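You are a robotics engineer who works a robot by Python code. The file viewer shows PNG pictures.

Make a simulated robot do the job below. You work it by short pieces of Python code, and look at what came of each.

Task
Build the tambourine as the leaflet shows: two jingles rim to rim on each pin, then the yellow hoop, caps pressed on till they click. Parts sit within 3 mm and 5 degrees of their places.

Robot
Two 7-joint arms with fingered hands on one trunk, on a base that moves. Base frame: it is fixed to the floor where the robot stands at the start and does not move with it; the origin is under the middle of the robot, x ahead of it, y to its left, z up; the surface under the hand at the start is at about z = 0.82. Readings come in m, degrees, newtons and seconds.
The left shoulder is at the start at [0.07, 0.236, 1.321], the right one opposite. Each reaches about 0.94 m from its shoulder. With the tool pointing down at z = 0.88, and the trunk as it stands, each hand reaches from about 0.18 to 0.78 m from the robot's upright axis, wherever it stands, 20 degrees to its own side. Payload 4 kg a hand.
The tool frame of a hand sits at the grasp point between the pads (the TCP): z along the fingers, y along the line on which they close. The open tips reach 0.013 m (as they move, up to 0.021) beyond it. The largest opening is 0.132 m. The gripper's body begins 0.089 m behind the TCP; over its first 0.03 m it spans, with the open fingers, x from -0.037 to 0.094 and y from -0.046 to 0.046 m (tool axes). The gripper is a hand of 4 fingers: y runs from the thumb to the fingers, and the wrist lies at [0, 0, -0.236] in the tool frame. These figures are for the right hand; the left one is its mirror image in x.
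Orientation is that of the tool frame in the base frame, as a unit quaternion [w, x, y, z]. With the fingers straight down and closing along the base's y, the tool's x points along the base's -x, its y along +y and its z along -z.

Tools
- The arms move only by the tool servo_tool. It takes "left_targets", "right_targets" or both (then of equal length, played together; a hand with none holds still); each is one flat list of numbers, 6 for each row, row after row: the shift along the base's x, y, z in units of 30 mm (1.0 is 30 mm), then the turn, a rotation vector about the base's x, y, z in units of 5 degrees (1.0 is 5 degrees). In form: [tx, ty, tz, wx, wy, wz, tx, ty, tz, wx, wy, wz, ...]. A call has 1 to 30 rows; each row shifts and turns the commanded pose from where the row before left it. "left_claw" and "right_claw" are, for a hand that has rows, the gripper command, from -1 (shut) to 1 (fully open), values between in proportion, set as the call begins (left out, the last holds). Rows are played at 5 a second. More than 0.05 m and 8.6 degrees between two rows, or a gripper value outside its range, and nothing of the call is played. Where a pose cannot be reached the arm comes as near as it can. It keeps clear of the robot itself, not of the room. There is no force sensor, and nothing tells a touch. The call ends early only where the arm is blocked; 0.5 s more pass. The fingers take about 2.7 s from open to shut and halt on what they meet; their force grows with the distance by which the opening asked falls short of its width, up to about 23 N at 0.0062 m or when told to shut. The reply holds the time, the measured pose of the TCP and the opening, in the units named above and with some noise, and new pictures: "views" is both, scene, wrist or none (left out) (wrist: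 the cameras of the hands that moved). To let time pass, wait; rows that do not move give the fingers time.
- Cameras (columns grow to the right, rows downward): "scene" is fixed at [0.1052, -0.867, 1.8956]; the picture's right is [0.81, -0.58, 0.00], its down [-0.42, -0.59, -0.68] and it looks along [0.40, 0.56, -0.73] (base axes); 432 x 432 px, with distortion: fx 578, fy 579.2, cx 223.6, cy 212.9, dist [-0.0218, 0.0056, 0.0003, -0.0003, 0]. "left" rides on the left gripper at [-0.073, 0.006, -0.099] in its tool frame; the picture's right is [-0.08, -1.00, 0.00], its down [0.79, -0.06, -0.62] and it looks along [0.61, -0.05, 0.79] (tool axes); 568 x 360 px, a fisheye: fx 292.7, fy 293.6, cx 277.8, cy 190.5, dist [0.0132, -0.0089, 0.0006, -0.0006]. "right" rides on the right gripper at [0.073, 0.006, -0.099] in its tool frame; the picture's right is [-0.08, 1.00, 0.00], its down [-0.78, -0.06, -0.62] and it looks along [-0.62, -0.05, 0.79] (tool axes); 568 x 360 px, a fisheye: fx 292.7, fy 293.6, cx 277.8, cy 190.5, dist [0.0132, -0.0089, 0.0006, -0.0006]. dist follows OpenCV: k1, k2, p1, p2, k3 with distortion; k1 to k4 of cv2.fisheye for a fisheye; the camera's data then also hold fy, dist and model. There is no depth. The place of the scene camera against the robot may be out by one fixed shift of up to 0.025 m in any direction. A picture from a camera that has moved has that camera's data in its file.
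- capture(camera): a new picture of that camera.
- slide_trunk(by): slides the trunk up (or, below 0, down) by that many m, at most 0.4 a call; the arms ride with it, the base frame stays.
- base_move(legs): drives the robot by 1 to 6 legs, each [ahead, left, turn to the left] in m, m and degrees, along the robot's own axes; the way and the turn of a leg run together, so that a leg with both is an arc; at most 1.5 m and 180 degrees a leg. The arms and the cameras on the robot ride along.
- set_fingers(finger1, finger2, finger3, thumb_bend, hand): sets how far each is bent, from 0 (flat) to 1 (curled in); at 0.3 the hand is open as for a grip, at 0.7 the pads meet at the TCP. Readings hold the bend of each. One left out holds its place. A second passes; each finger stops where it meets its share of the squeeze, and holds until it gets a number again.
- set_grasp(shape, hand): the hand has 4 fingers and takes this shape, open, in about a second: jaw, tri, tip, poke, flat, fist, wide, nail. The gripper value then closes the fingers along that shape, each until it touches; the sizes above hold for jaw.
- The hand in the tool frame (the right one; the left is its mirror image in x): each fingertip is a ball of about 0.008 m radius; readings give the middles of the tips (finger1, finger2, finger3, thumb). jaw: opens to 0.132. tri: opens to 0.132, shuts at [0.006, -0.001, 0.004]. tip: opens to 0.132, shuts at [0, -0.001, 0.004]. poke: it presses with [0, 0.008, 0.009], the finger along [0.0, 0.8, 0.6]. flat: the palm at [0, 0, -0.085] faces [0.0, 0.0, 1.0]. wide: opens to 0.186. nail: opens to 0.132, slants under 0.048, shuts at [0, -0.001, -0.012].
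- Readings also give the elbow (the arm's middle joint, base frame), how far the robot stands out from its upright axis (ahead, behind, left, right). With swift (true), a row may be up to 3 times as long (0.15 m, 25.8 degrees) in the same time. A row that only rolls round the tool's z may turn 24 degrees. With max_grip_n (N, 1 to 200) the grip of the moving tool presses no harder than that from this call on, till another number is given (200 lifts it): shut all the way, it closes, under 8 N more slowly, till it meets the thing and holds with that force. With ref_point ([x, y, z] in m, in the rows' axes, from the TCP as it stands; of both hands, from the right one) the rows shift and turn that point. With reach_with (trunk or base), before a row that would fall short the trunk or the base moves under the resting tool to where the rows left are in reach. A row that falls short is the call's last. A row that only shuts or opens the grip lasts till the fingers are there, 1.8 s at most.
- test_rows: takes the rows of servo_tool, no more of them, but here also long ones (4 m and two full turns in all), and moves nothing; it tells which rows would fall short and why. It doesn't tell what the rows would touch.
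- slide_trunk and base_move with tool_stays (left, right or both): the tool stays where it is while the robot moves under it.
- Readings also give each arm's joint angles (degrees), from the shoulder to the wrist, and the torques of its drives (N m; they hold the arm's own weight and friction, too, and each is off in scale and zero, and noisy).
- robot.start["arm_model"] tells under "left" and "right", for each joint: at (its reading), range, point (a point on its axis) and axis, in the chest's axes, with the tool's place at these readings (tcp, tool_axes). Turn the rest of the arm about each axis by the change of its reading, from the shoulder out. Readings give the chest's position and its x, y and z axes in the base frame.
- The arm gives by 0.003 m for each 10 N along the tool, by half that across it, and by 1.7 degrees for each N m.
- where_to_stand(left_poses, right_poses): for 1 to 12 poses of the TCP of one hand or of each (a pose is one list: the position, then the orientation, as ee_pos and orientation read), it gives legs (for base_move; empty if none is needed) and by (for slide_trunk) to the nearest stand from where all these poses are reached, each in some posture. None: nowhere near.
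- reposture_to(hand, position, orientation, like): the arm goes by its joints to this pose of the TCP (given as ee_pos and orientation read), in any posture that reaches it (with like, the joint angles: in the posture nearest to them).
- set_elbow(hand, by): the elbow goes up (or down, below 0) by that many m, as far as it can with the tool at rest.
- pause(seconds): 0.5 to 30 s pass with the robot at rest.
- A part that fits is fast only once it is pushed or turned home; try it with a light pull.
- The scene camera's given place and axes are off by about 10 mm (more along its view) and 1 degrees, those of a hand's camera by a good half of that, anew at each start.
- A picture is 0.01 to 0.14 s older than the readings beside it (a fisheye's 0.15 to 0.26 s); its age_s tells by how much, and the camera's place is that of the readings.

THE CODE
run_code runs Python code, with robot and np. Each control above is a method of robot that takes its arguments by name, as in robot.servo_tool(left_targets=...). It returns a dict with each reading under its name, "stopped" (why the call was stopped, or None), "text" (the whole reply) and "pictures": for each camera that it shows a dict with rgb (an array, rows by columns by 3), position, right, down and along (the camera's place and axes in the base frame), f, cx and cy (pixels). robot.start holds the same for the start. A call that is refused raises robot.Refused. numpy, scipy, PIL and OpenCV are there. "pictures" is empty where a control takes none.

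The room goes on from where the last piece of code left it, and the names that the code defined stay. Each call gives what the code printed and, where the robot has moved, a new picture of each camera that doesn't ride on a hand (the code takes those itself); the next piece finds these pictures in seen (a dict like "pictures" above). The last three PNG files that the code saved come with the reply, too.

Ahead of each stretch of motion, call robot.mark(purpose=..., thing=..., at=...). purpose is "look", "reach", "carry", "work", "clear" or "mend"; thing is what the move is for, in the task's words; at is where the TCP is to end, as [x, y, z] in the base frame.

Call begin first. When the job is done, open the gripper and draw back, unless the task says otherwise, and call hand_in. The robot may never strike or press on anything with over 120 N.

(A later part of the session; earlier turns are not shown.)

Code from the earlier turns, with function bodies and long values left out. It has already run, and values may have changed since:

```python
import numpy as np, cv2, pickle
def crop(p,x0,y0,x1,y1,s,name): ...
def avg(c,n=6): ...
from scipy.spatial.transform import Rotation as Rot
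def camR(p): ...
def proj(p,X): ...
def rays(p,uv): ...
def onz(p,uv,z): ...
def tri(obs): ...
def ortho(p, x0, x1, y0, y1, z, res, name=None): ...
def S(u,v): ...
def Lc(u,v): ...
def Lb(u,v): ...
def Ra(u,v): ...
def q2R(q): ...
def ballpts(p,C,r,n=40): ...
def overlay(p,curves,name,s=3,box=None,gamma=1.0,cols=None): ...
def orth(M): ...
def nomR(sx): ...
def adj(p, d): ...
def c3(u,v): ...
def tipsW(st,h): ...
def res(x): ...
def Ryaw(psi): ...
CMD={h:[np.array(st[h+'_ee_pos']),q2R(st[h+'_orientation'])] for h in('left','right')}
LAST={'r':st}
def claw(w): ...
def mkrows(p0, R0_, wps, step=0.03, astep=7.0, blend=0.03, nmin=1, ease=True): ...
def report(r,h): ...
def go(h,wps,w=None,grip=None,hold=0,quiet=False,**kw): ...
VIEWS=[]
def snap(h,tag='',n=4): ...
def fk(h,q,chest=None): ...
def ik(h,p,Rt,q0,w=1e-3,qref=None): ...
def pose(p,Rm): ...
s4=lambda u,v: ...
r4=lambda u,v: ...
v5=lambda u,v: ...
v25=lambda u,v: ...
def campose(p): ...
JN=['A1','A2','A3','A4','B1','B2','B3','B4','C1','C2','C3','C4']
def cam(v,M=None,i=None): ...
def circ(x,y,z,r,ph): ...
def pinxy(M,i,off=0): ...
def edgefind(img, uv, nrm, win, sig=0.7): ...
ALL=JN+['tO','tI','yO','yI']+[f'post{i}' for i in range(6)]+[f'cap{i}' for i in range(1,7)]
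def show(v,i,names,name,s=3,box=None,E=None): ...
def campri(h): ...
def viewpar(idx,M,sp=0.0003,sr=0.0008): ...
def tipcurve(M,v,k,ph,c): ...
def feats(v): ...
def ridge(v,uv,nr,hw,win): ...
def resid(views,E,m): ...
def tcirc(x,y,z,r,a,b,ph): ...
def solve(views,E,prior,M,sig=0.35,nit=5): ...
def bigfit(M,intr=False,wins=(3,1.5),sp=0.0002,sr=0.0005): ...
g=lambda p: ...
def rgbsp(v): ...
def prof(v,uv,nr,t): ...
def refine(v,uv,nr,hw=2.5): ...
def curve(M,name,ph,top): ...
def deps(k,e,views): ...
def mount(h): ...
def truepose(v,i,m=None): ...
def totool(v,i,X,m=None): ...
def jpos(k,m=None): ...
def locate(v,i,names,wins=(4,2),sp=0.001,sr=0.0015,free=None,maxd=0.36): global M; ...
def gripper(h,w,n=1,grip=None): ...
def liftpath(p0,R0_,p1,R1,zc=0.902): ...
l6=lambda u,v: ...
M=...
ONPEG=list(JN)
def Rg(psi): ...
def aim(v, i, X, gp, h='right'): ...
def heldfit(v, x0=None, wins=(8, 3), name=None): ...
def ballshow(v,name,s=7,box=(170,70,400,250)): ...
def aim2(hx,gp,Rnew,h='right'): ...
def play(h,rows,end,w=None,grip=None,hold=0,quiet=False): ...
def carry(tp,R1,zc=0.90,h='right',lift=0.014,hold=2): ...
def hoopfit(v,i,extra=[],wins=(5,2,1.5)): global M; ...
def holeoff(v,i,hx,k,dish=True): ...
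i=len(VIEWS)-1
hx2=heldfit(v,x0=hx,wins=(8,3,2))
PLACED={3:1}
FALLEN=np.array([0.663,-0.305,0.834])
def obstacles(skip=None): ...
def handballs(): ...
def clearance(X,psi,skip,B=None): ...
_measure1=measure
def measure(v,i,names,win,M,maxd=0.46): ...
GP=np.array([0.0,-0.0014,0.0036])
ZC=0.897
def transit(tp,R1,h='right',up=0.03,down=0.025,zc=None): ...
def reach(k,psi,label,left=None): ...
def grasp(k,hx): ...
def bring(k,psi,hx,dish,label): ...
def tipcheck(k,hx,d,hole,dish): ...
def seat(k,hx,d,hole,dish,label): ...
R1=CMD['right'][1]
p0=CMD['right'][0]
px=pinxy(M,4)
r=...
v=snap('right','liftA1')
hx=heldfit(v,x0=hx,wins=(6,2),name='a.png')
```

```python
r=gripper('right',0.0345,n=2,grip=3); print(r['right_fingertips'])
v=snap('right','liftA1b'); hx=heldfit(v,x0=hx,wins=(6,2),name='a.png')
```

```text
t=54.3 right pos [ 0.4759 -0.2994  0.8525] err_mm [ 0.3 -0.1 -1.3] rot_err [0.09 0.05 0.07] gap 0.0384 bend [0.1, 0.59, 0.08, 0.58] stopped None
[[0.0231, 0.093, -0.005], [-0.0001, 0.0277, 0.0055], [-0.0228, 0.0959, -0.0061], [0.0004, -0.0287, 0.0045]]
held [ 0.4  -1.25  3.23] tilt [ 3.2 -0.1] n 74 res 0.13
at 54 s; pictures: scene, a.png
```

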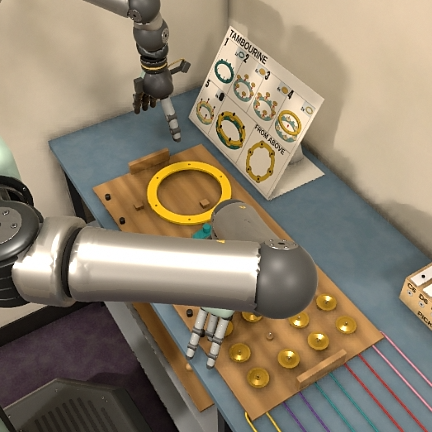

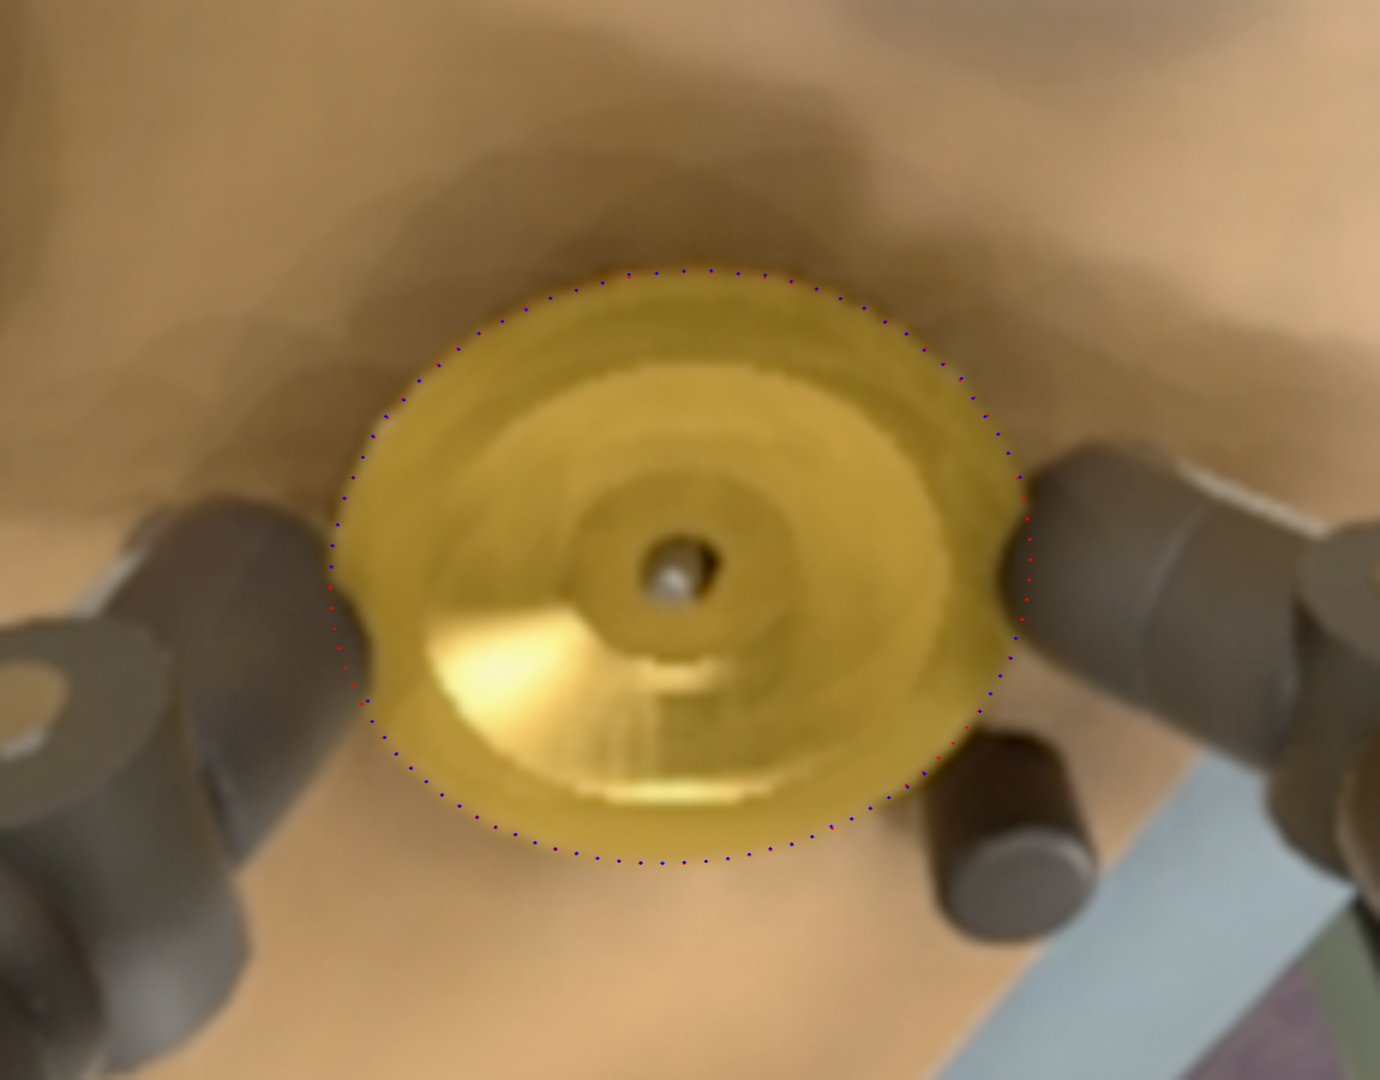

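```python
def grasp(k,hx):
    R1=CMD['right'][1]; tp=aim2(hx,GP,R1); e=np.linalg.norm(tp-CMD['right'][0]); assert e<0.0045,e
    if e>0.0006: go('right',[(tp,R1)],quiet=True)
    r=gripper('right',0.0345,n=3,grip=3)
    if k in ONPEG: ONPEG.remove(k)
    v=snap('right','grip'+k); hx=heldfit(v,wins=(5,2),name='a.png')
    assert 0.037<r['right_finger_gap']<0.0435 and np.linalg.norm(hx[:3]-GP)<0.002
    return hx
GP=np.array([0.0,-0.0012,0.0036])
hx,d,hole,n=bring(4,135,hx,True,'lower jingle 2')
assert n>40 and np.linalg.norm(d)<0.004
hx,d,hole=tipcheck(4,hx,d,hole,True)
```

```text
clearance (np.float64(13.3), 'teal')
t=56.7 right pos [ 0.551  -0.2255  0.8862] err_mm [ 1.3  0.2 -0.6] rot_err [-0.1  -0.09 -0.18] gap 0.0387 bend [0.13, 0.58, 0.12, 0.58] stopped None
held [ 0.18 -1.02  3.71] tilt [ 2.9 -0.6] n 77 res 0.14
view 32 hover_p4 n 98 res 0.12 dv [ 0.  -0.4 -1.8  0.6 -0.2 -0.1] true-cmd [ 2.4 -1.3  1.2]
pin-hole mm [-2.11  1.21] hole z 0.8807
t=57.8 right pos [ 0.5482 -0.2243  0.8779] err_mm [0.7 0.2 0.6] rot_err [-0.1  -0.09 -0.18] gap 0.0387 bend [0.13, 0.58, 0.12, 0.58] stopped None
held [ 0.16 -1.02  3.69] tilt [ 3.1 -0.8] n 77 res 0.13
view 33 tip_p4 n 95 res 0.16 dv [ 1.8  0.3 -1.5  0.4 -0.9 -0.6] true-cmd [ 1.9 -0.8  1.3]
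pin-hole mm [ 0.55 -0.47] hole z 0.8713
at 58 s; pictures: scene, b.png, c.png
```

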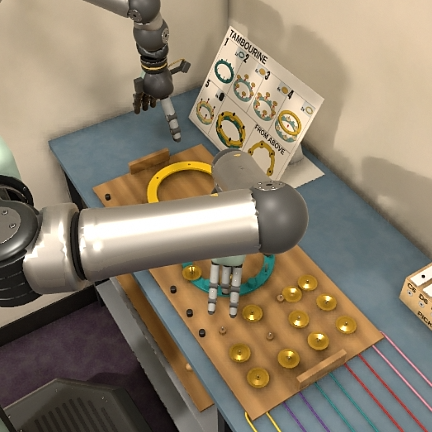

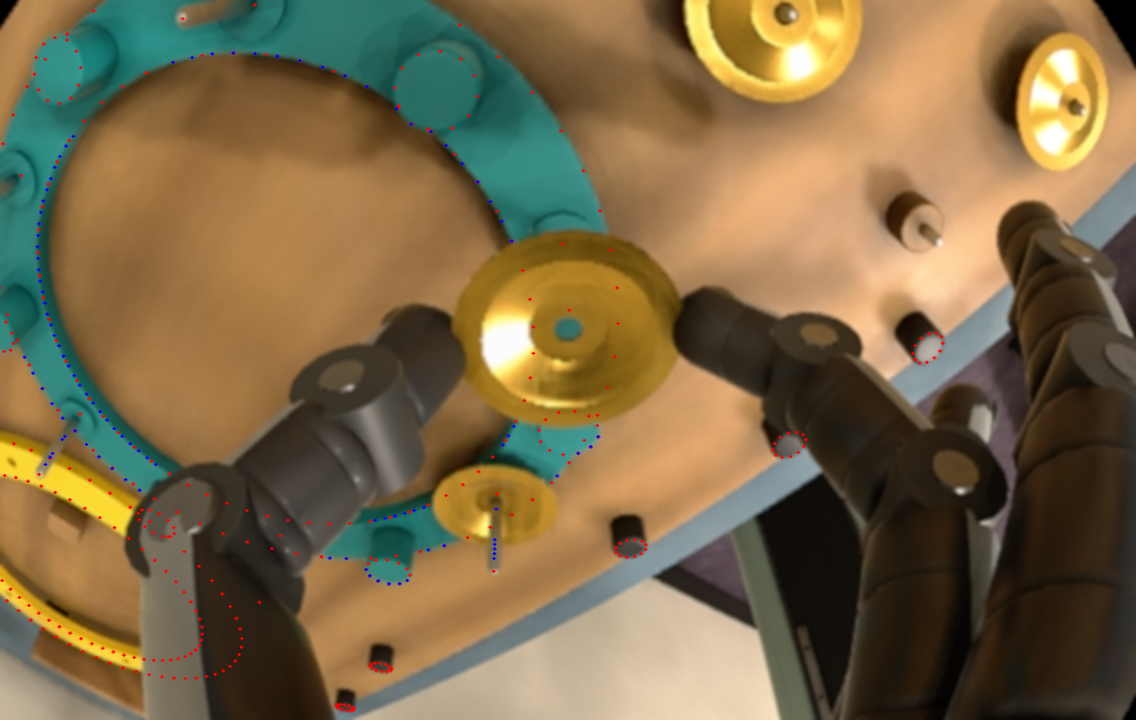

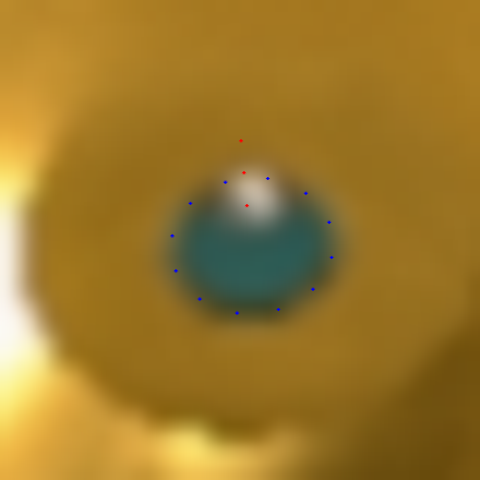

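```python
seat(4,hx,d,hole,True,'lower jingle 2')
crop(VIEWS[-1],150,60,450,300,3,'c.png')
hx=reach('C2',87,'lower jingle 3')
hx=grasp('C2',hx)
```

```text
t=60.1 right pos [ 0.5466 -0.2243  0.8468] err_mm [-1.3  0.5 -0.3] rot_err [-0.2  -0.04 -0.03] gap 0.0388 bend [0.13, 0.58, 0.12, 0.58] stopped None
held [ 0.49 -1.01  2.83] tilt [3.1 0.1] n 69 res 0.11
view 34 seat_p4 n 79 res 0.19 dv [ 0.5 -0.6 -1.1 -0.3 -0.8 -3.5] true-cmd [ 1.5 -0.8  0.1]
pin-hole mm [0.26 0.07] hole z 0.8407
t=61.8 right pos [ 0.5467 -0.2244  0.847 ] err_mm [-1.2  0.4 -0.1] rot_err [-0.25 -0.15 -0.17] gap 0.0529 bend [0.02, 0.54, 0.04, 0.54] stopped None
held [ 0.5  -0.81  3.41] tilt [2.1 0.1] n 84 res 0.12
view 35 rel_p4 n 80 res 0.21 dv [ 0.3 -0.4 -1.3  0.1 -0.5 -3.5] true-cmd [ 1.8 -0.7  0.7]
pin-hole mm [0.15 0.19] hole z 0.8408
clearance (np.float64(3.8), 'C3')
t=64.9 right pos [ 0.547  -0.4363  0.8472] err_mm [ 1.1 -0.6  0.3] rot_err [ 0.11 -0.18 -0.  ] gap 0.0526 bend [0.02, 0.54, 0.01, 0.54] stopped None
held [-0.72  1.85  2.82] tilt [1.7 0.8] n 90 res 0.14
t=67.3 right pos [ 0.5438 -0.4359  0.8471] err_mm [ 0.9 -1.  -0.7] rot_err [ 0.11 -0.18 -0.  ] gap 0.0411 bend [0.11, 0.58, 0.12, 0.57] stopped None
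held [-0.3  -1.39  2.81] tilt [0.6 1. ] n 80 res 0.09
at 67 s; pictures: scene, c.png, a.png
```

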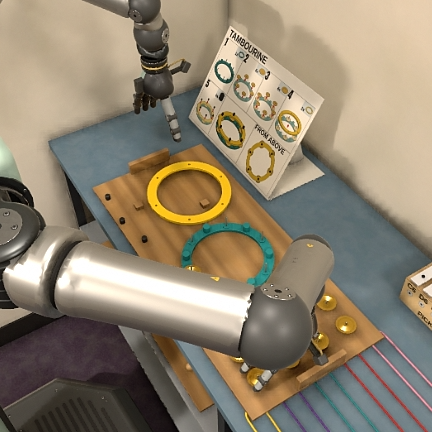

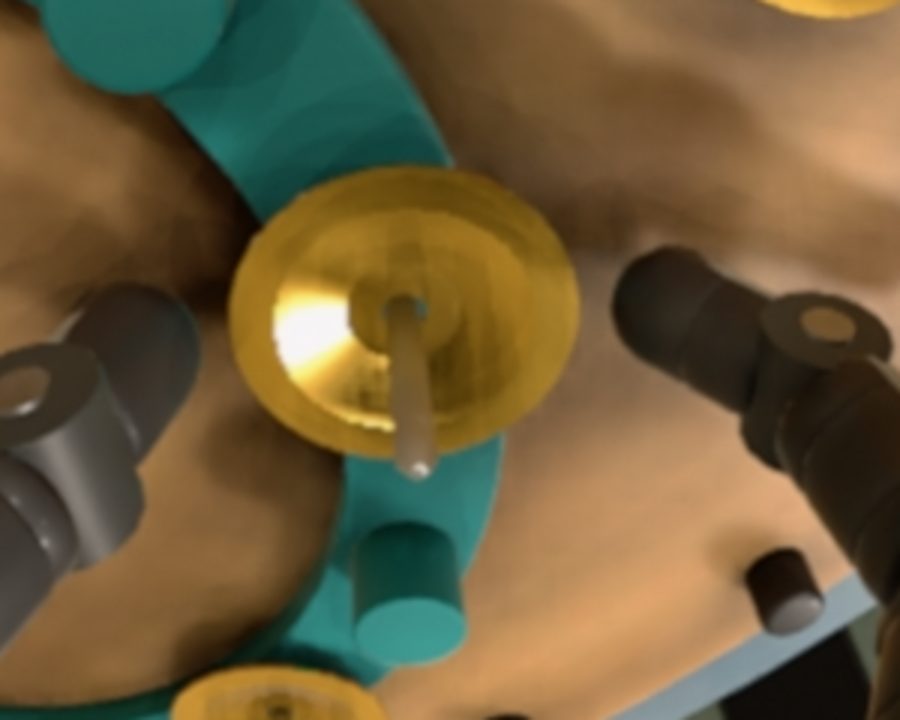

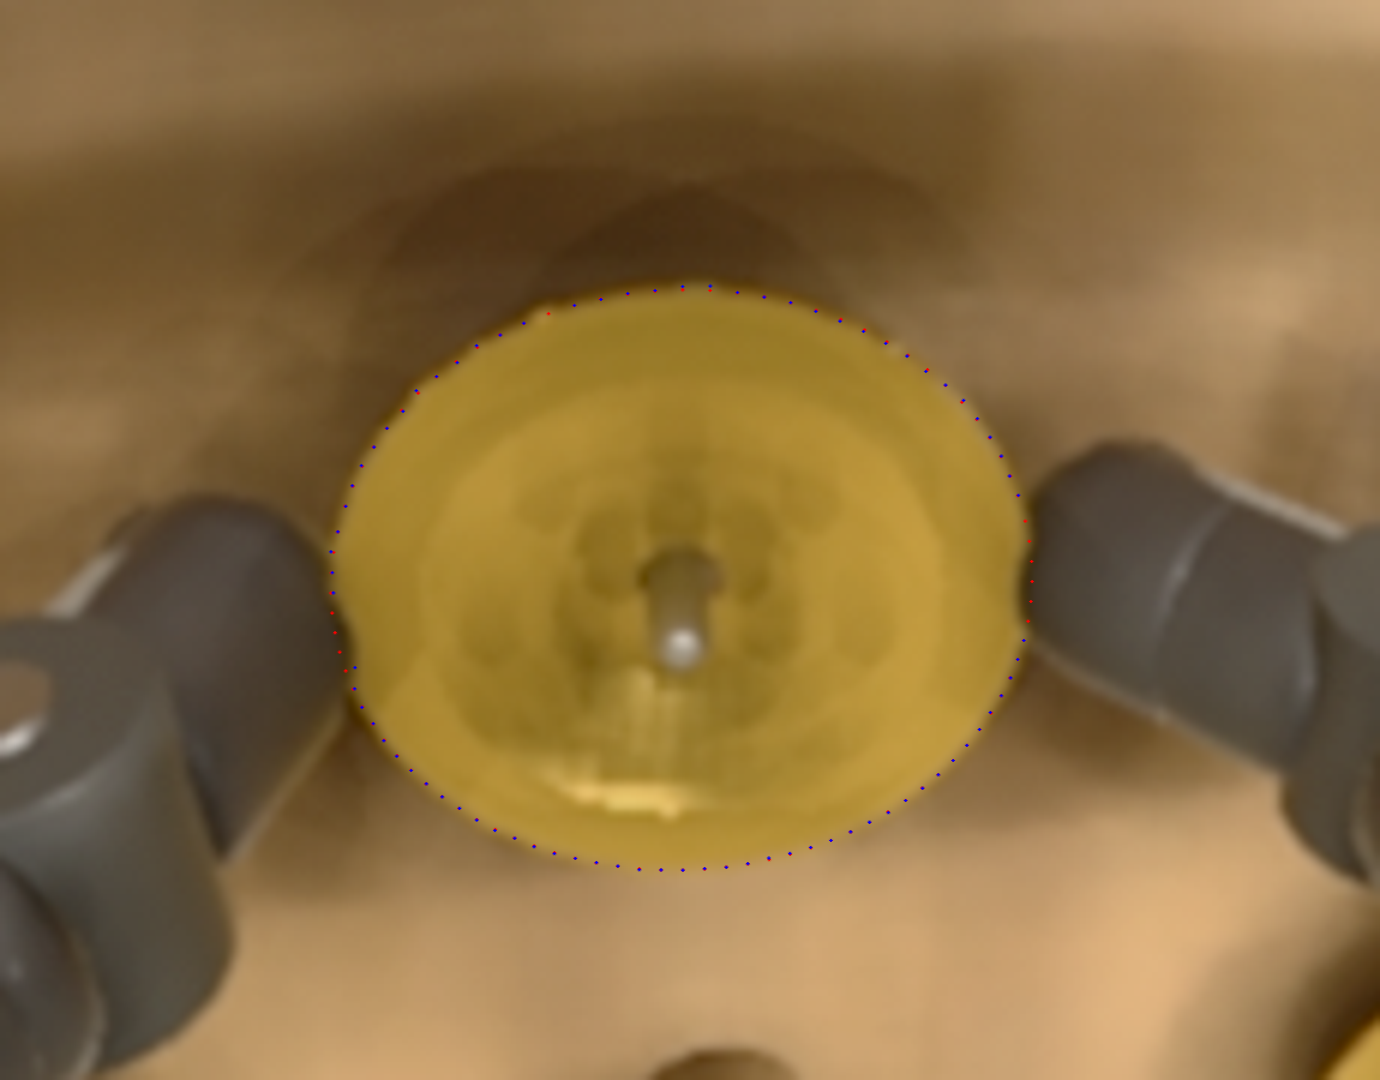

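```python
ZH={True:0.8420,False:0.8508}
def seat(k,hx,d,hole,dish,label):
    R1=CMD['right'][1]; p0=CMD['right'][0]; zh=ZH[dish]
    p1=p0+[d[0]*0.7,d[1]*0.7,-0.001]; p2=p1+[0,0,-0.006]; p3=np.r_[p2[:2],p0[2]+zh-hole[2]]
    play('right',[mkrows(p0,R1,[(p1,R1)]),mkrows(p1,R1,[(p2,R1)],step=0.0031,ease=False),mkrows(p2,R1,[(p3,R1)],step=0.008)],(p3,R1),hold=2)
    v=snap('right',f'seat_p{k}'); i=len(VIEWS)-1
    h1=heldfit(v,x0=hx,wins=(6,2),name='a.png'); E=hoopfit(v,i); d,hole=holeoff(v,i,h1,k,dish)
    assert np.linalg.norm(h1[:3]-hx[:3])<0.002 and np.linalg.norm(d)<0.0015
    robot.mark(purpose='clear',thing=label,at=[float(p3[0]),float(p3[1]),ZC])
    gripper('right',0.054,n=1); PLACED[k]=PLACED.get(k,0)+1
    v=snap('right',f'rel_p{k}'); i=len(VIEWS)-1
    h2=heldfit(v,x0=h1,wins=(8,3,2)); E=hoopfit(v,i); holeoff(v,i,h2,k,dish); crop(v,150,60,450,300,3,'c.png')
hx,d,hole,n=bring(0,87,hx,True,'lower jingle 3')
assert n>40 and np.linalg.norm(d)<0.004
hx,d,hole=tipcheck(0,hx,d,hole,True)
```

```text
clearance (np.float64(15.0), 'teal')
t=71.8 right pos [ 0.7023 -0.1476  0.8868] err_mm [1.1 1.  0.5] rot_err [ 0.03 -0.1  -0.16] gap 0.041 bend [0.11, 0.58, 0.14, 0.57] stopped None
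held [-0.42 -1.36  3.35] tilt [ 0.1 -0.3] n 78 res 0.15
view 38 hover_p0 n 43 res 0.24 dv [ 1.6  0.9  1.8 -0.4  0.5 -1.2] true-cmd [1.2 2.4 0.6]
pin-hole mm [-1.11 -2.54] hole z 0.88
t=72.9 right pos [ 0.6989 -0.1518  0.8761] err_mm [-1.2 -0.7 -1.5] rot_err [ 0.03 -0.1  -0.  ] gap 0.041 bend [0.11, 0.58, 0.14, 0.57] stopped None
held [-0.59 -1.39  3.31] tilt [-0.  -3.1] n 78 res 0.14
view 39 tip_p0 n 50 res 0.26 dv [ 0.5  0.4 -0.8 -0.7  0.4 -1.5] true-cmd [0.5 0.2 0.2]
pin-hole mm [0.73 1.86] hole z 0.8708
at 73 s; pictures: scene, b.png, c.png
```

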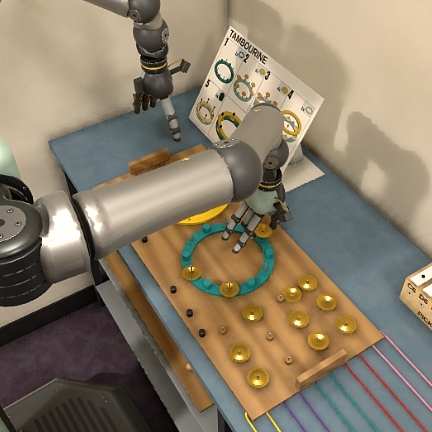

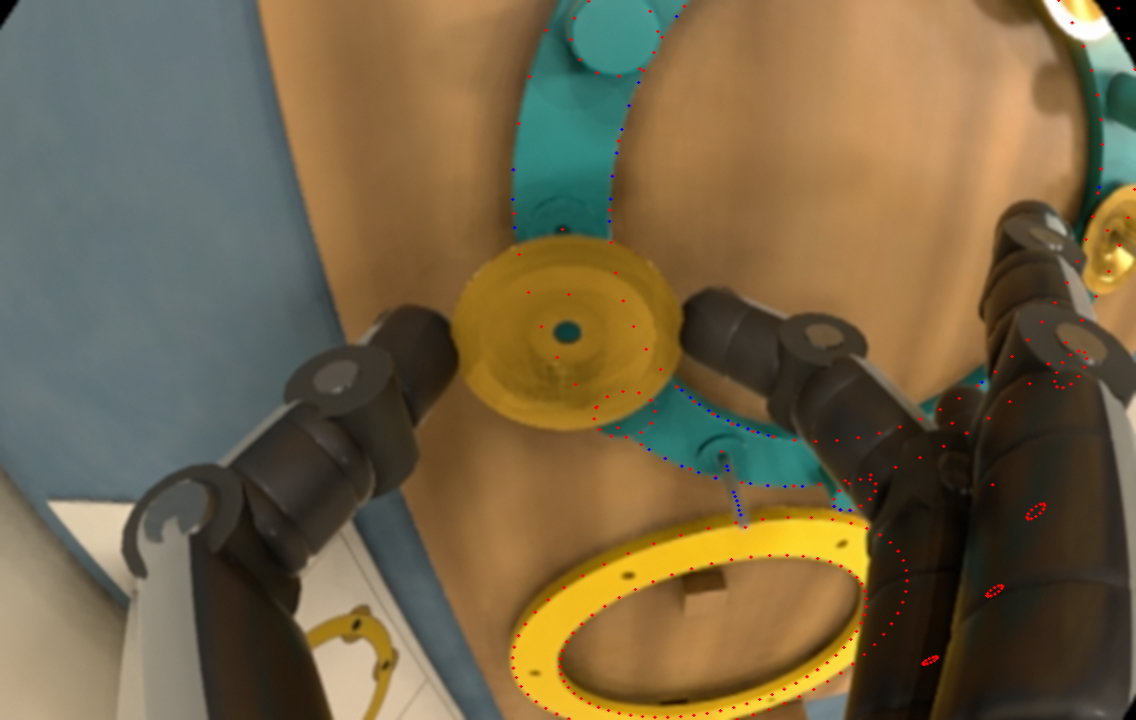

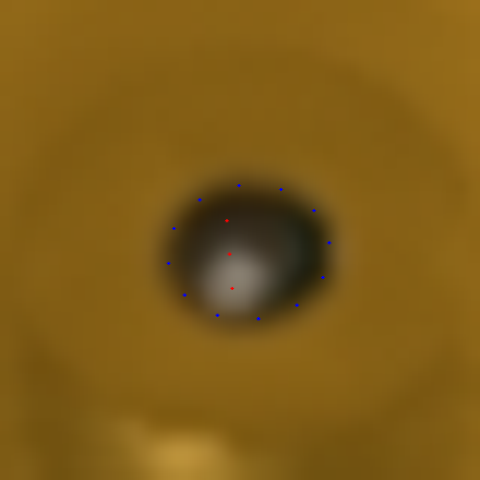

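```python
def recheck(k,hx,d,dish,dz=0.0):
    R1=CMD['right'][1]; go('right',[(CMD['right'][0]+[d[0],d[1],dz],R1)],hold=2)
    v=snap('right',f'tip_p{k}'); i=len(VIEWS)-1
    hx=heldfit(v,x0=hx,wins=(4,2)); E=hoopfit(v,i); d,hole=holeoff(v,i,hx,k,dish); c=cam(v,M,i); u=proj(c,hole)[0]
    overlay(v,[proj(c,[[*pinxy(M,k),z] for z in (0.866,0.868,0.870)]),proj(c,circ(*hole,0.0026,np.arange(12)*np.pi/6))],'c.png',s=12,box=(u[0]-20,u[1]-20,u[0]+20,u[1]+20),cols=[(255,0,0),(0,0,255)])
    return hx,d,hole
hx,d,hole=recheck(0,hx,d*0.9,True)
```

```text
t=73.6 right pos [ 0.7005 -0.1503  0.8773] err_mm [-0.2 -0.9 -0.3] rot_err [ 0.03 -0.1  -0.  ] gap 0.041 bend [0.11, 0.58, 0.14, 0.57] stopped None
held [-0.38 -1.33  3.24] tilt [ 0.3 -0.3] n 76 res 0.11
view 40 tip_p0 n 47 res 0.23 dv [ 1.   0.8 -0.5 -0.6 -0.1 -0.1] true-cmd [0.5 0.4 0.1]
pin-hole mm [0.08 0.32] hole z 0.8708
at 74 s; pictures: scene, c.png
```

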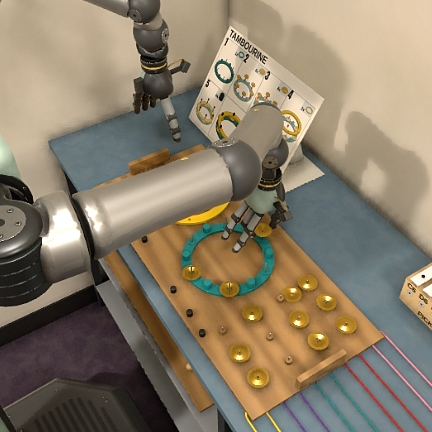

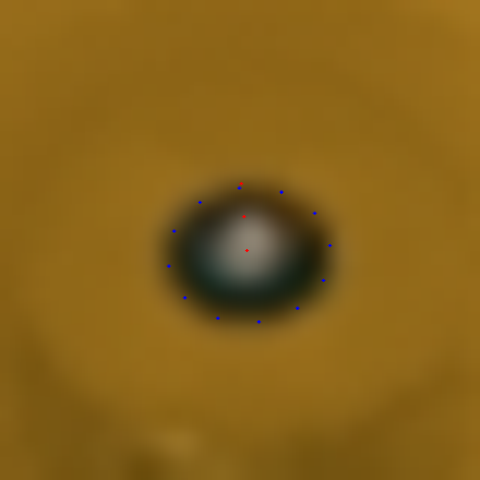

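```python
def arc(p0,R0_,p1,R1,up,down,zc,vmax=0.04,wmax=7.5):
    # up/down: per-row heights; the sideways part eases in and out and overlaps them by one row
    p0=np.array(p0,float);p1=np.array(p1,float); rv=Rot.from_matrix(R1@R0_.T).as_rotvec()
    L=np.linalg.norm((p1-p0)[:2]); N=int(max(5,np.ceil(1.57*L/vmax),np.ceil(1.57*np.degrees(np.linalg.norm(rv))/wmax)))
    s=np.r_[np.zeros(max(len(up)-1,0)),(1-np.cos(np.pi*np.arange(1,N+1)/N))/2,np.ones(max(len(down)-1,0))]
    z=np.full(len(s),zc); z[:len(up)]=up; z[len(s)-len(down):]=down
    Pp=np.vstack([p0,np.c_[p0[:2]+np.outer(s,(p1-p0)[:2]),z]]); ds=np.diff(np.r_[0,s])
    return np.c_[np.diff(Pp,axis=0)/0.03,np.outer(ds,np.degrees(rv))/5]
def reach(k,psi,label,X=None,gp=None):
    R1=Rg(psi); X=jpos(k) if X is None else X; tp=X-R1@(GP if gp is None else gp)-[0,0,0.0003]
    print('clearance',clearance(X,psi,k))
    robot.mark(purpose='reach',thing=label,at=[float(x) for x in tp]); p0,R0_=CMD['right']
    rows=arc(p0,R0_,tp,R1,[p0[2]+0.012,p0[2]+0.034,ZC],[ZC-0.006,tp[2]+0.024,tp[2]+0.010,tp[2]+0.003,tp[2]],ZC)
    play('right',[rows],(tp,R1),hold=2)
    v=snap('right','at'+k); return heldfit(v,wins=(10,4,2),name='a.png')
def bring(k,psi,hx,dish,label,zc=0.899):
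    R1=Rg(psi); px=pinxy(M,k); zr=0.8835 if dish else 0.8815; tp=np.array([*px,zr])-R1@hx[:3]
    print('clearance',clearance(np.array([*px,0.845]),psi,k))
    robot.mark(purpose='carry',thing=label,at=[float(tp[0]),float(tp[1]),0.849]); p0,R0_=CMD['right']
    rows=arc(p0,R0_,tp,R1,[p0[2]+0.004,p0[2]+0.011,p0[2]+0.022,p0[2]+0.038,zc],[zc-0.003,tp[2]+0.003,tp[2]],zc,vmax=0.036)
    play('right',[rows],(tp,R1),hold=2)
    v=snap('right',f'hover_p{k}'); i=len(VIEWS)-1
    hx=heldfit(v,x0=hx,wins=(8,3,2)); E=hoopfit(v,i); d,hole=holeoff(v,i,hx,k,dish)
    show(v,i,ALL[12:],'b.png',s=2,E=E)
    return hx,d,hole,sum(len(e[2]) for e in E)
def tipcheck(k,hx,d,hole,dish):
    return recheck(k,hx,d*0.6,dish,dz=0.8728-hole[2])
seat(0,hx,d,hole,True,'lower jingle 3')
hx=reach('C3',87,'lower jingle 4')
hx=grasp('C3',hx)
```

```text
t=75.6 right pos [ 0.7007 -0.149   0.8483] err_mm [-0.1  0.2 -0.5] rot_err [ 0.03 -0.1  -0.  ] gap 0.0413 bend [0.11, 0.58, 0.14, 0.57] stopped None
held [-0.09 -1.23  2.69] tilt [0.2 0.4] n 73 res 0.14
view 41 seat_p0 n 60 res 0.2 dv [ 0.1 -0.2 -0.3 -0.4  0.1 -1. ] true-cmd [ 1.  -0.2  0.6]
pin-hole mm [-0.36  1.09] hole z 0.8431
t=77.0 right pos [ 0.7005 -0.1491  0.8483] err_mm [-0.3  0.1 -0.5] rot_err [ 0.03 -0.1  -0.  ] gap 0.0533 bend [0.02, 0.54, 0.01, 0.54] stopped None
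held [-0.32 -0.95  4.69] tilt [1.6 0.2] n 86 res 0.12
view 42 rel_p0 n 61 res 0.21 dv [-0.  -0.   0.  -0.8 -0.1 -0.2] true-cmd [1.  0.1 0.5]
pin-hole mm [-0.09  0.52] hole z 0.8409
clearance (np.float64(6.2), 'C4')
t=81.9 right pos [ 0.6229 -0.4409  0.8455] err_mm [ 1.1 -1.3 -1.6] rot_err [ 0.11 -0.18 -0.  ] gap 0.0535 bend [0.02, 0.54, 0.02, 0.54] stopped None
held [-1.17  0.8   2.31] tilt [1.8 0.3] n 90 res 0.1
t=83.8 right pos [ 0.6206 -0.439   0.8479] err_mm [ 0.7 -0.7 -0.6] rot_err [ 0.11 -0.18 -0.  ] gap 0.0409 bend [0.1, 0.58, 0.09, 0.57] stopped None
held [ 1.85 -1.01  4.14] tilt [ 2. -0.] n 80 res 0.1
at 84 s; pictures: scene, c.png, a.png
```

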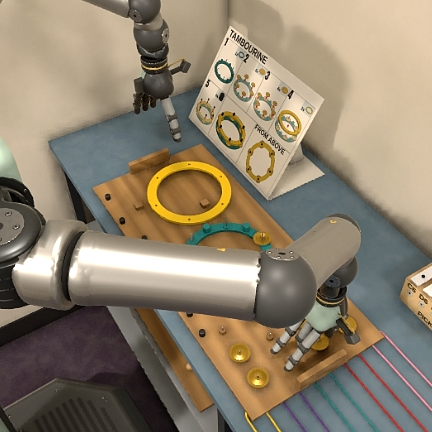

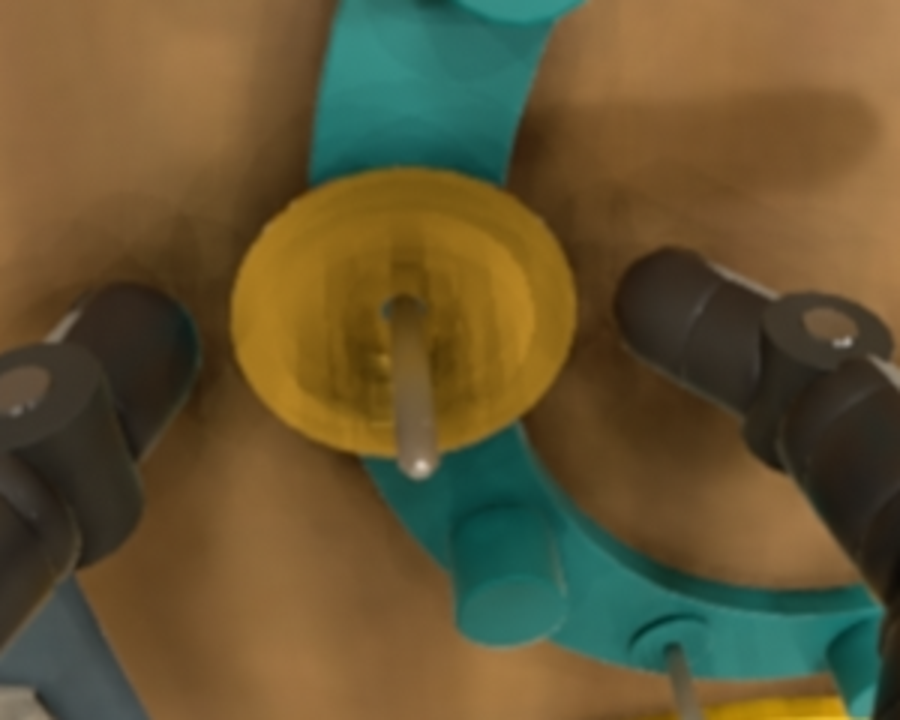

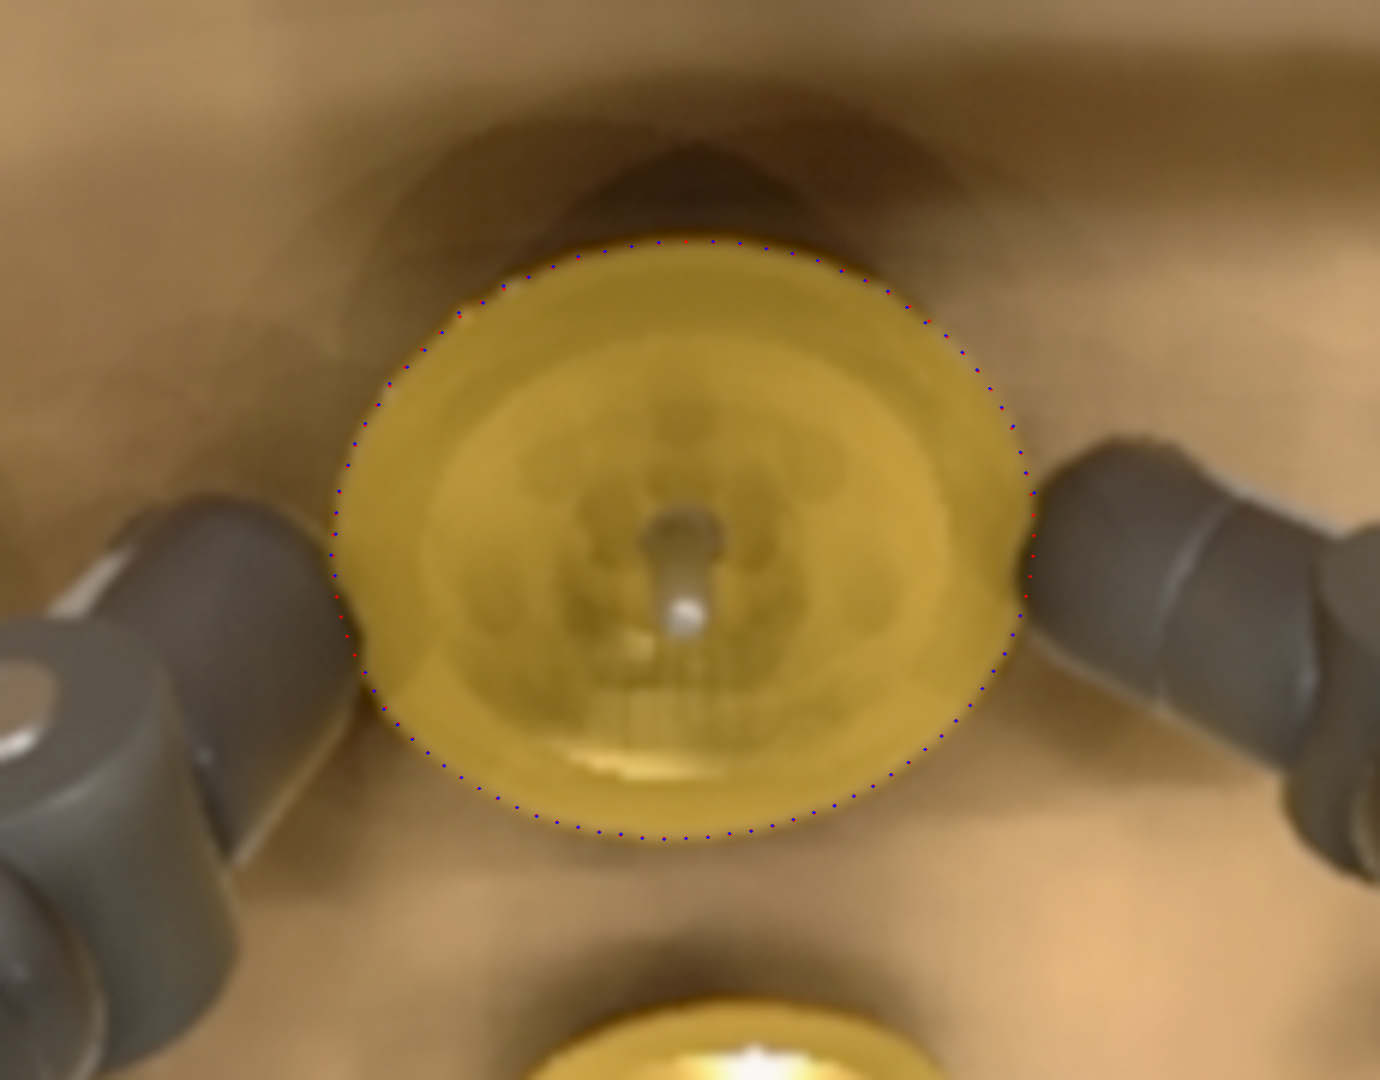

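```python
def reach(k,psi,label,X=None,gp=None):
    R1=Rg(psi); X=jpos(k) if X is None else X; tp=X-R1@(GP if gp is None else gp)+[-0.0008,0,0.0]
    print('clearance',clearance(X,psi,k))
    robot.mark(purpose='reach',thing=label,at=[float(x) for x in tp]); p0,R0_=CMD['right']; t1=tp+[0,0,0.016]
    rows=arc(p0,R0_,t1,R1,[p0[2]+0.012,p0[2]+0.034,ZC],[ZC-0.006,t1[2]+0.009,t1[2]],ZC)
    play('right',[rows],(t1,R1),quiet=True)
    go('right',[(tp,R1)],step=0.009,ease=False,hold=2)
    v=snap('right','at'+k); return heldfit(v,wins=(10,4,2),name='a.png')
def bring(k,psi,hx,dish,label,zc=0.899):
    R1=Rg(psi); px=pinxy(M,k); zr=0.8845 if dish else 0.8825; tp=np.array([*px,zr])-R1@hx[:3]+[-0.0008,0,0]
    print('clearance',clearance(np.array([*px,0.845]),psi,k))
    robot.mark(purpose='carry',thing=label,at=[float(tp[0]),float(tp[1]),0.849]); p0,R0_=CMD['right']
    rows=arc(p0,R0_,tp,R1,[p0[2]+0.004,p0[2]+0.011,p0[2]+0.022,p0[2]+0.038,zc],[zc-0.003,tp[2]+0.002,tp[2]],zc,vmax=0.036)
    play('right',[rows],(tp,R1),hold=1)
    v=snap('right',f'hover_p{k}'); i=len(VIEWS)-1
    hx=heldfit(v,x0=hx,wins=(8,3,2)); E=hoopfit(v,i,wins=(7,3,1.5)); d,hole=holeoff(v,i,hx,k,dish)
    show(v,i,ALL[12:],'b.png',s=2,E=E)
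    n=sum(len(e[2]) for e in E); assert n>35 and np.linalg.norm(d)<0.0045
    return recheck(k,hx,d*0,dish,dz=0.8730-hole[2])
hx,d,hole=bring(1,130,hx,True,'lower jingle 4')
```

```text
clearance (np.float64(13.4), 'teal')
t=89.5 right pos [ 0.6562 -0.0611  0.8883] err_mm [ 0.7 -1.2 -0.4] rot_err [-0.07  0.07 -0.41] gap 0.0408 bend [0.12, 0.58, 0.11, 0.57] stopped None
held [ 1.85 -1.07  4.76] tilt [ 1.2 -0.4] n 52 res 0.18
view 45 hover_p1 n 39 res 0.17 dv [ 0.9  0.5  0.2 -0.3  0.8  0.2] true-cmd [ 1.2 -0.7 -0.2]
pin-hole mm [-0.34  0.69] hole z 0.8801
t=90.2 right pos [ 0.6561 -0.0597  0.8818] err_mm [0.6 0.2 0.2] rot_err [-0.16  0.12  0.2 ] gap 0.0408 bend [0.12, 0.58, 0.11, 0.57] stopped None
held [ 1.98 -1.12  4.49] tilt [ 1.  -0.1] n 59 res 0.19
view 46 tip_p1 n 36 res 0.21 dv [-0.1  1.5 -0.7 -0.3  1.1  0.5] true-cmd [ 1.5 -0.1  0.2]
pin-hole mm [-0.83  0.13] hole z 0.8736
at 90 s; pictures: scene, b.png, c.png
```

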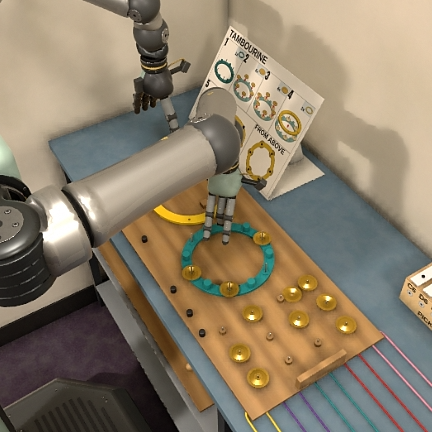

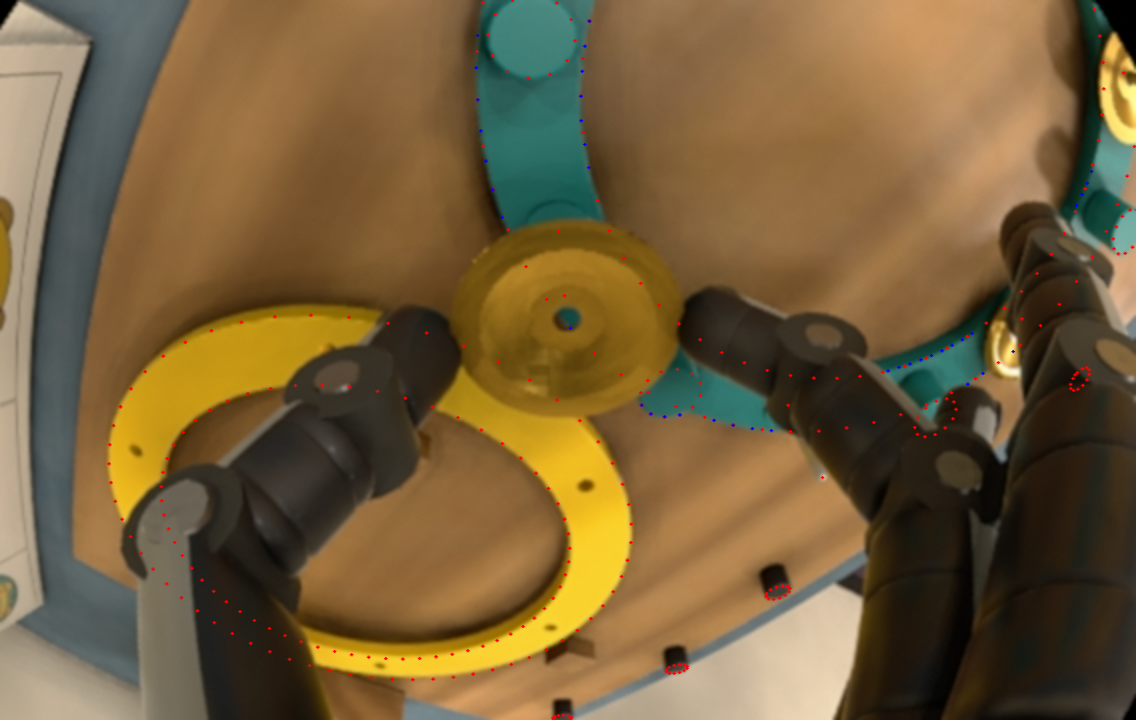

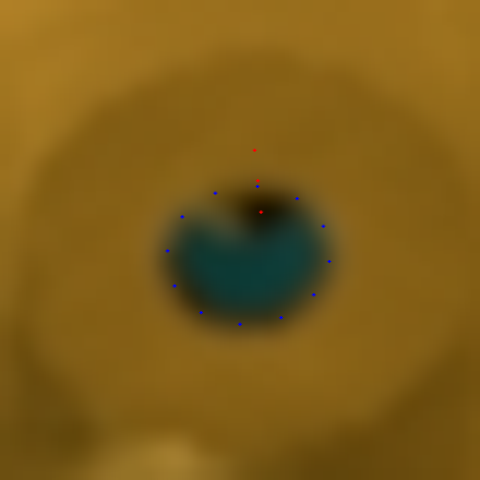

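```python
seat(1,hx,d,hole,True,'lower jingle 4')
print([(psi,*clearance(jpos('B4'),psi,'B4')) for psi in range(37,100,5)])
hx=reach('B4',84,'lower jingle 5')
hx=grasp('B4',hx)
```

```text
t=92.3 right pos [ 0.6556 -0.0601  0.8494] err_mm [ 0.7 -0.3 -0.6] rot_err [-0.16  0.12  0.1 ] gap 0.0407 bend [0.12, 0.58, 0.11, 0.57] stopped None
held [ 2.59 -1.12  3.55] tilt [1.9 0.6] n 52 res 0.13
view 47 seat_p1 n 42 res 0.27 dv [ 0.6  0.1 -0.2 -0.3 -0.6 -1.4] true-cmd [ 1.  -0.2  0.5]
pin-hole mm [-0.25  0.6 ] hole z 0.8433
t=93.9 right pos [ 0.6556 -0.0602  0.8495] err_mm [ 0.7 -0.4 -0.5] rot_err [-0.16  0.12  0.1 ] gap 0.0532 bend [0.0, 0.54, 0.0, 0.54] stopped None
held [ 2.83 -1.14  5.84] tilt [1.9 0.3] n 67 res 0.11
view 48 rel_p1 n 53 res 0.29 dv [ 0.5 -0.   0.  -0.5 -0.5 -1.1] true-cmd [ 1.  -0.2  0.4]
pin-hole mm [-0.31  0.83] hole z 0.8409
[(37, np.float64(0.7), 'A3peg'), (42, np.float64(7.8), 'F'), (47, np.float64(7.8), 'F'), (52, np.float64(4.8), 'A3peg'), (57, np.float64(-1.2), 'A3peg'), (62, np.float64(-1.9), 'A3peg'), (67, np.float64(3.9), 'A3peg'), (72, np.float64(4.8), 'B3c'), (77, np.float64(5.2), 'B3'), (82, np.float64(5.3), 'B3'), (87, np.float64(5.7), 'B3'), (92, np.float64(5.3), 'B3'), (97, np.float64(5.2), 'B3')]
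clearance (np.float64(5.5), 'B3')
t=99.6 right pos [ 0.7009 -0.3772  0.8475] err_mm [0.5 0.2 0.1] rot_err [ 0.15  0.06 -0.16] gap 0.0532 bend [0.01, 0.54, 0.01, 0.54] stopped None
held [ 1.   -0.76  3.36] tilt [1.8 0.1] n 90 res 0.08
t=101.6 right pos [ 0.7003 -0.3779  0.8474] err_mm [ 0.4  0.5 -0.3] rot_err [ 0.15  0.06 -0.16] gap 0.041 bend [0.11, 0.58, 0.07, 0.57] stopped None
held [-0.76 -1.43  2.11] tilt [1.  0.1] n 82 res 0.08
at 102 s; pictures: scene, c.png, a.png
```

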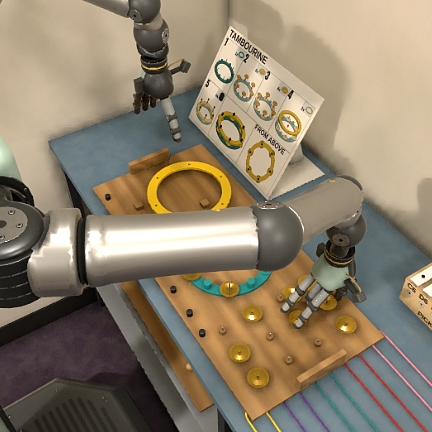

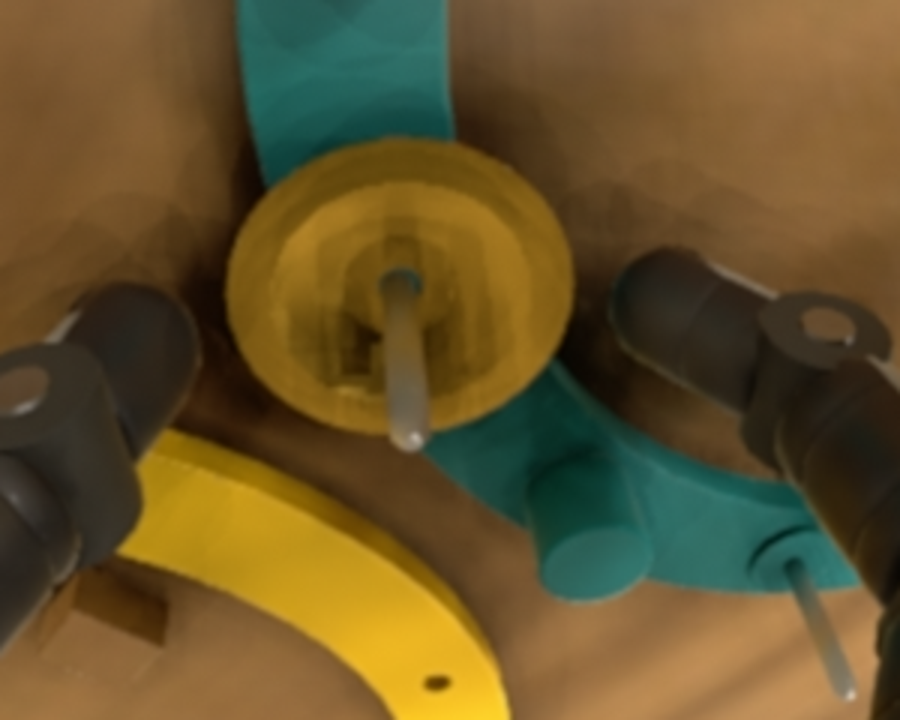

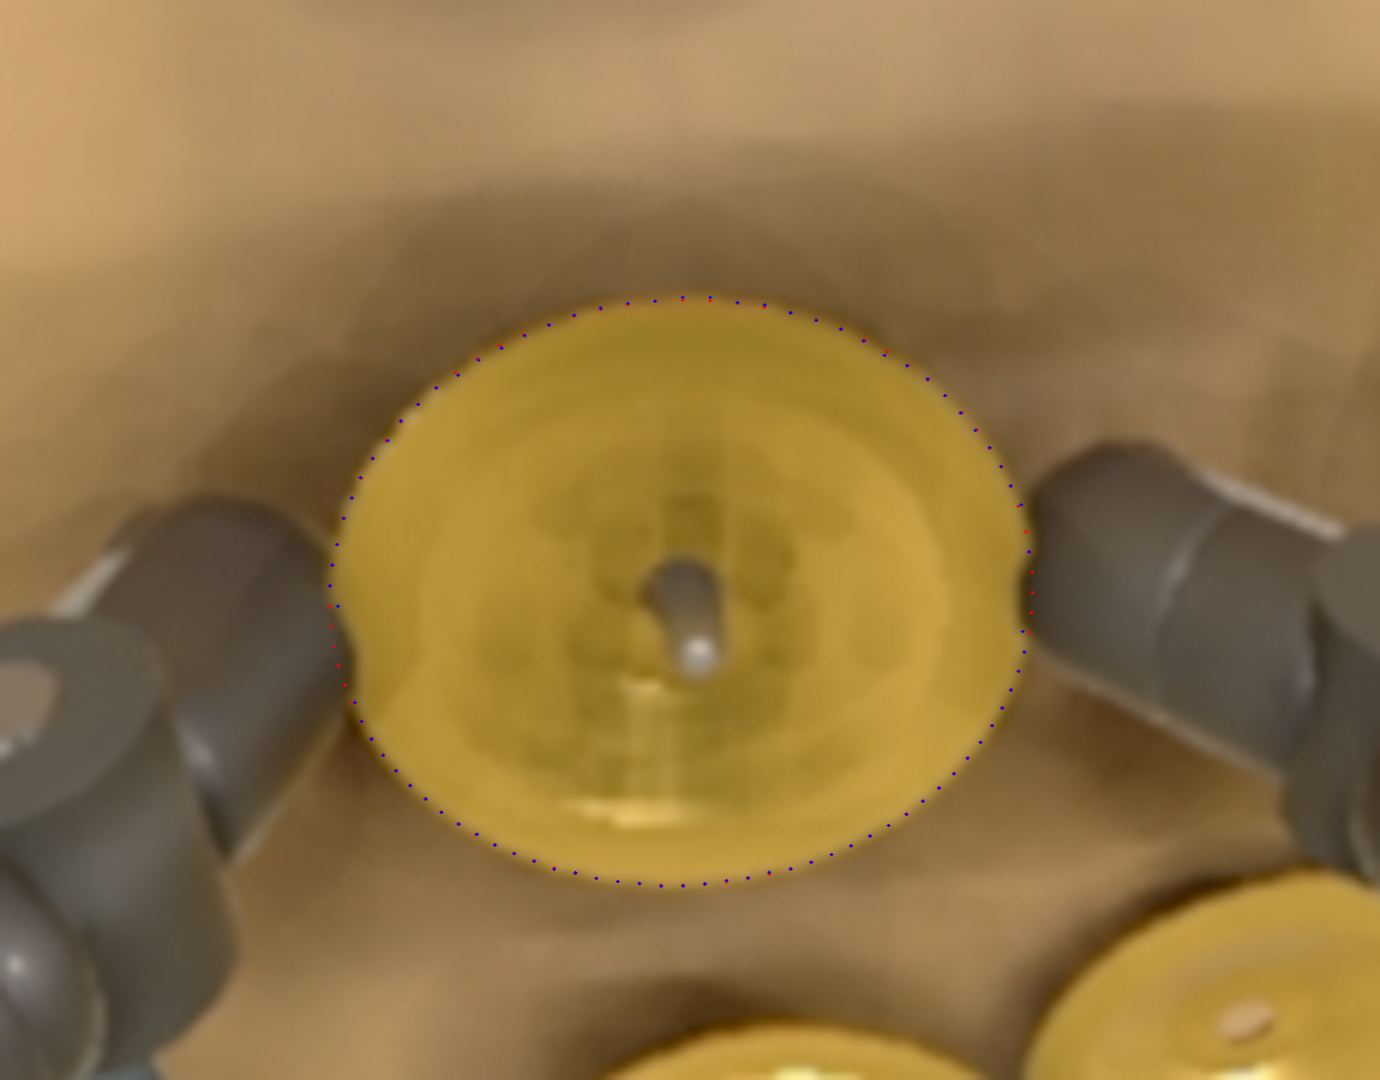

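```python
hx,d,hole=bring(5,45,hx,True,'lower jingle 5')
```

```text
clearance (np.float64(13.3), 'teal')
t=105.0 right pos [ 0.6455 -0.2306  0.886 ] err_mm [-1.  -0.5 -0.7] rot_err [0.01 0.12 0.29] gap 0.0406 bend [0.14, 0.58, 0.14, 0.57] stopped None
held [-1.19 -1.42  2.56] tilt [ 0.9 -0.4] n 80 res 0.12
view 51 hover_p5 n 63 res 0.17 dv [ 1.6  1.   0.1 -1.3  0.9 -1.3] true-cmd [1.2 1.7 0.4]
pin-hole mm [-0.66 -2.06] hole z 0.8808
t=105.9 right pos [ 0.6472 -0.2284  0.8776] err_mm [ 0.7  1.7 -1.2] rot_err [0.01 0.12 0.29] gap 0.0406 bend [0.14, 0.58, 0.14, 0.57] stopped None
held [-1.06 -1.41  2.37] tilt [ 0.9 -0.2] n 76 res 0.13
view 52 tip_p5 n 58 res 0.15 dv [ 0.4  0.5 -0.4 -1.2  1.2 -0.9] true-cmd [1.6 1.3 0.2]
pin-hole mm [-0.97 -1.64] hole z 0.873
at 106 s; pictures: scene, b.png, c.png
```

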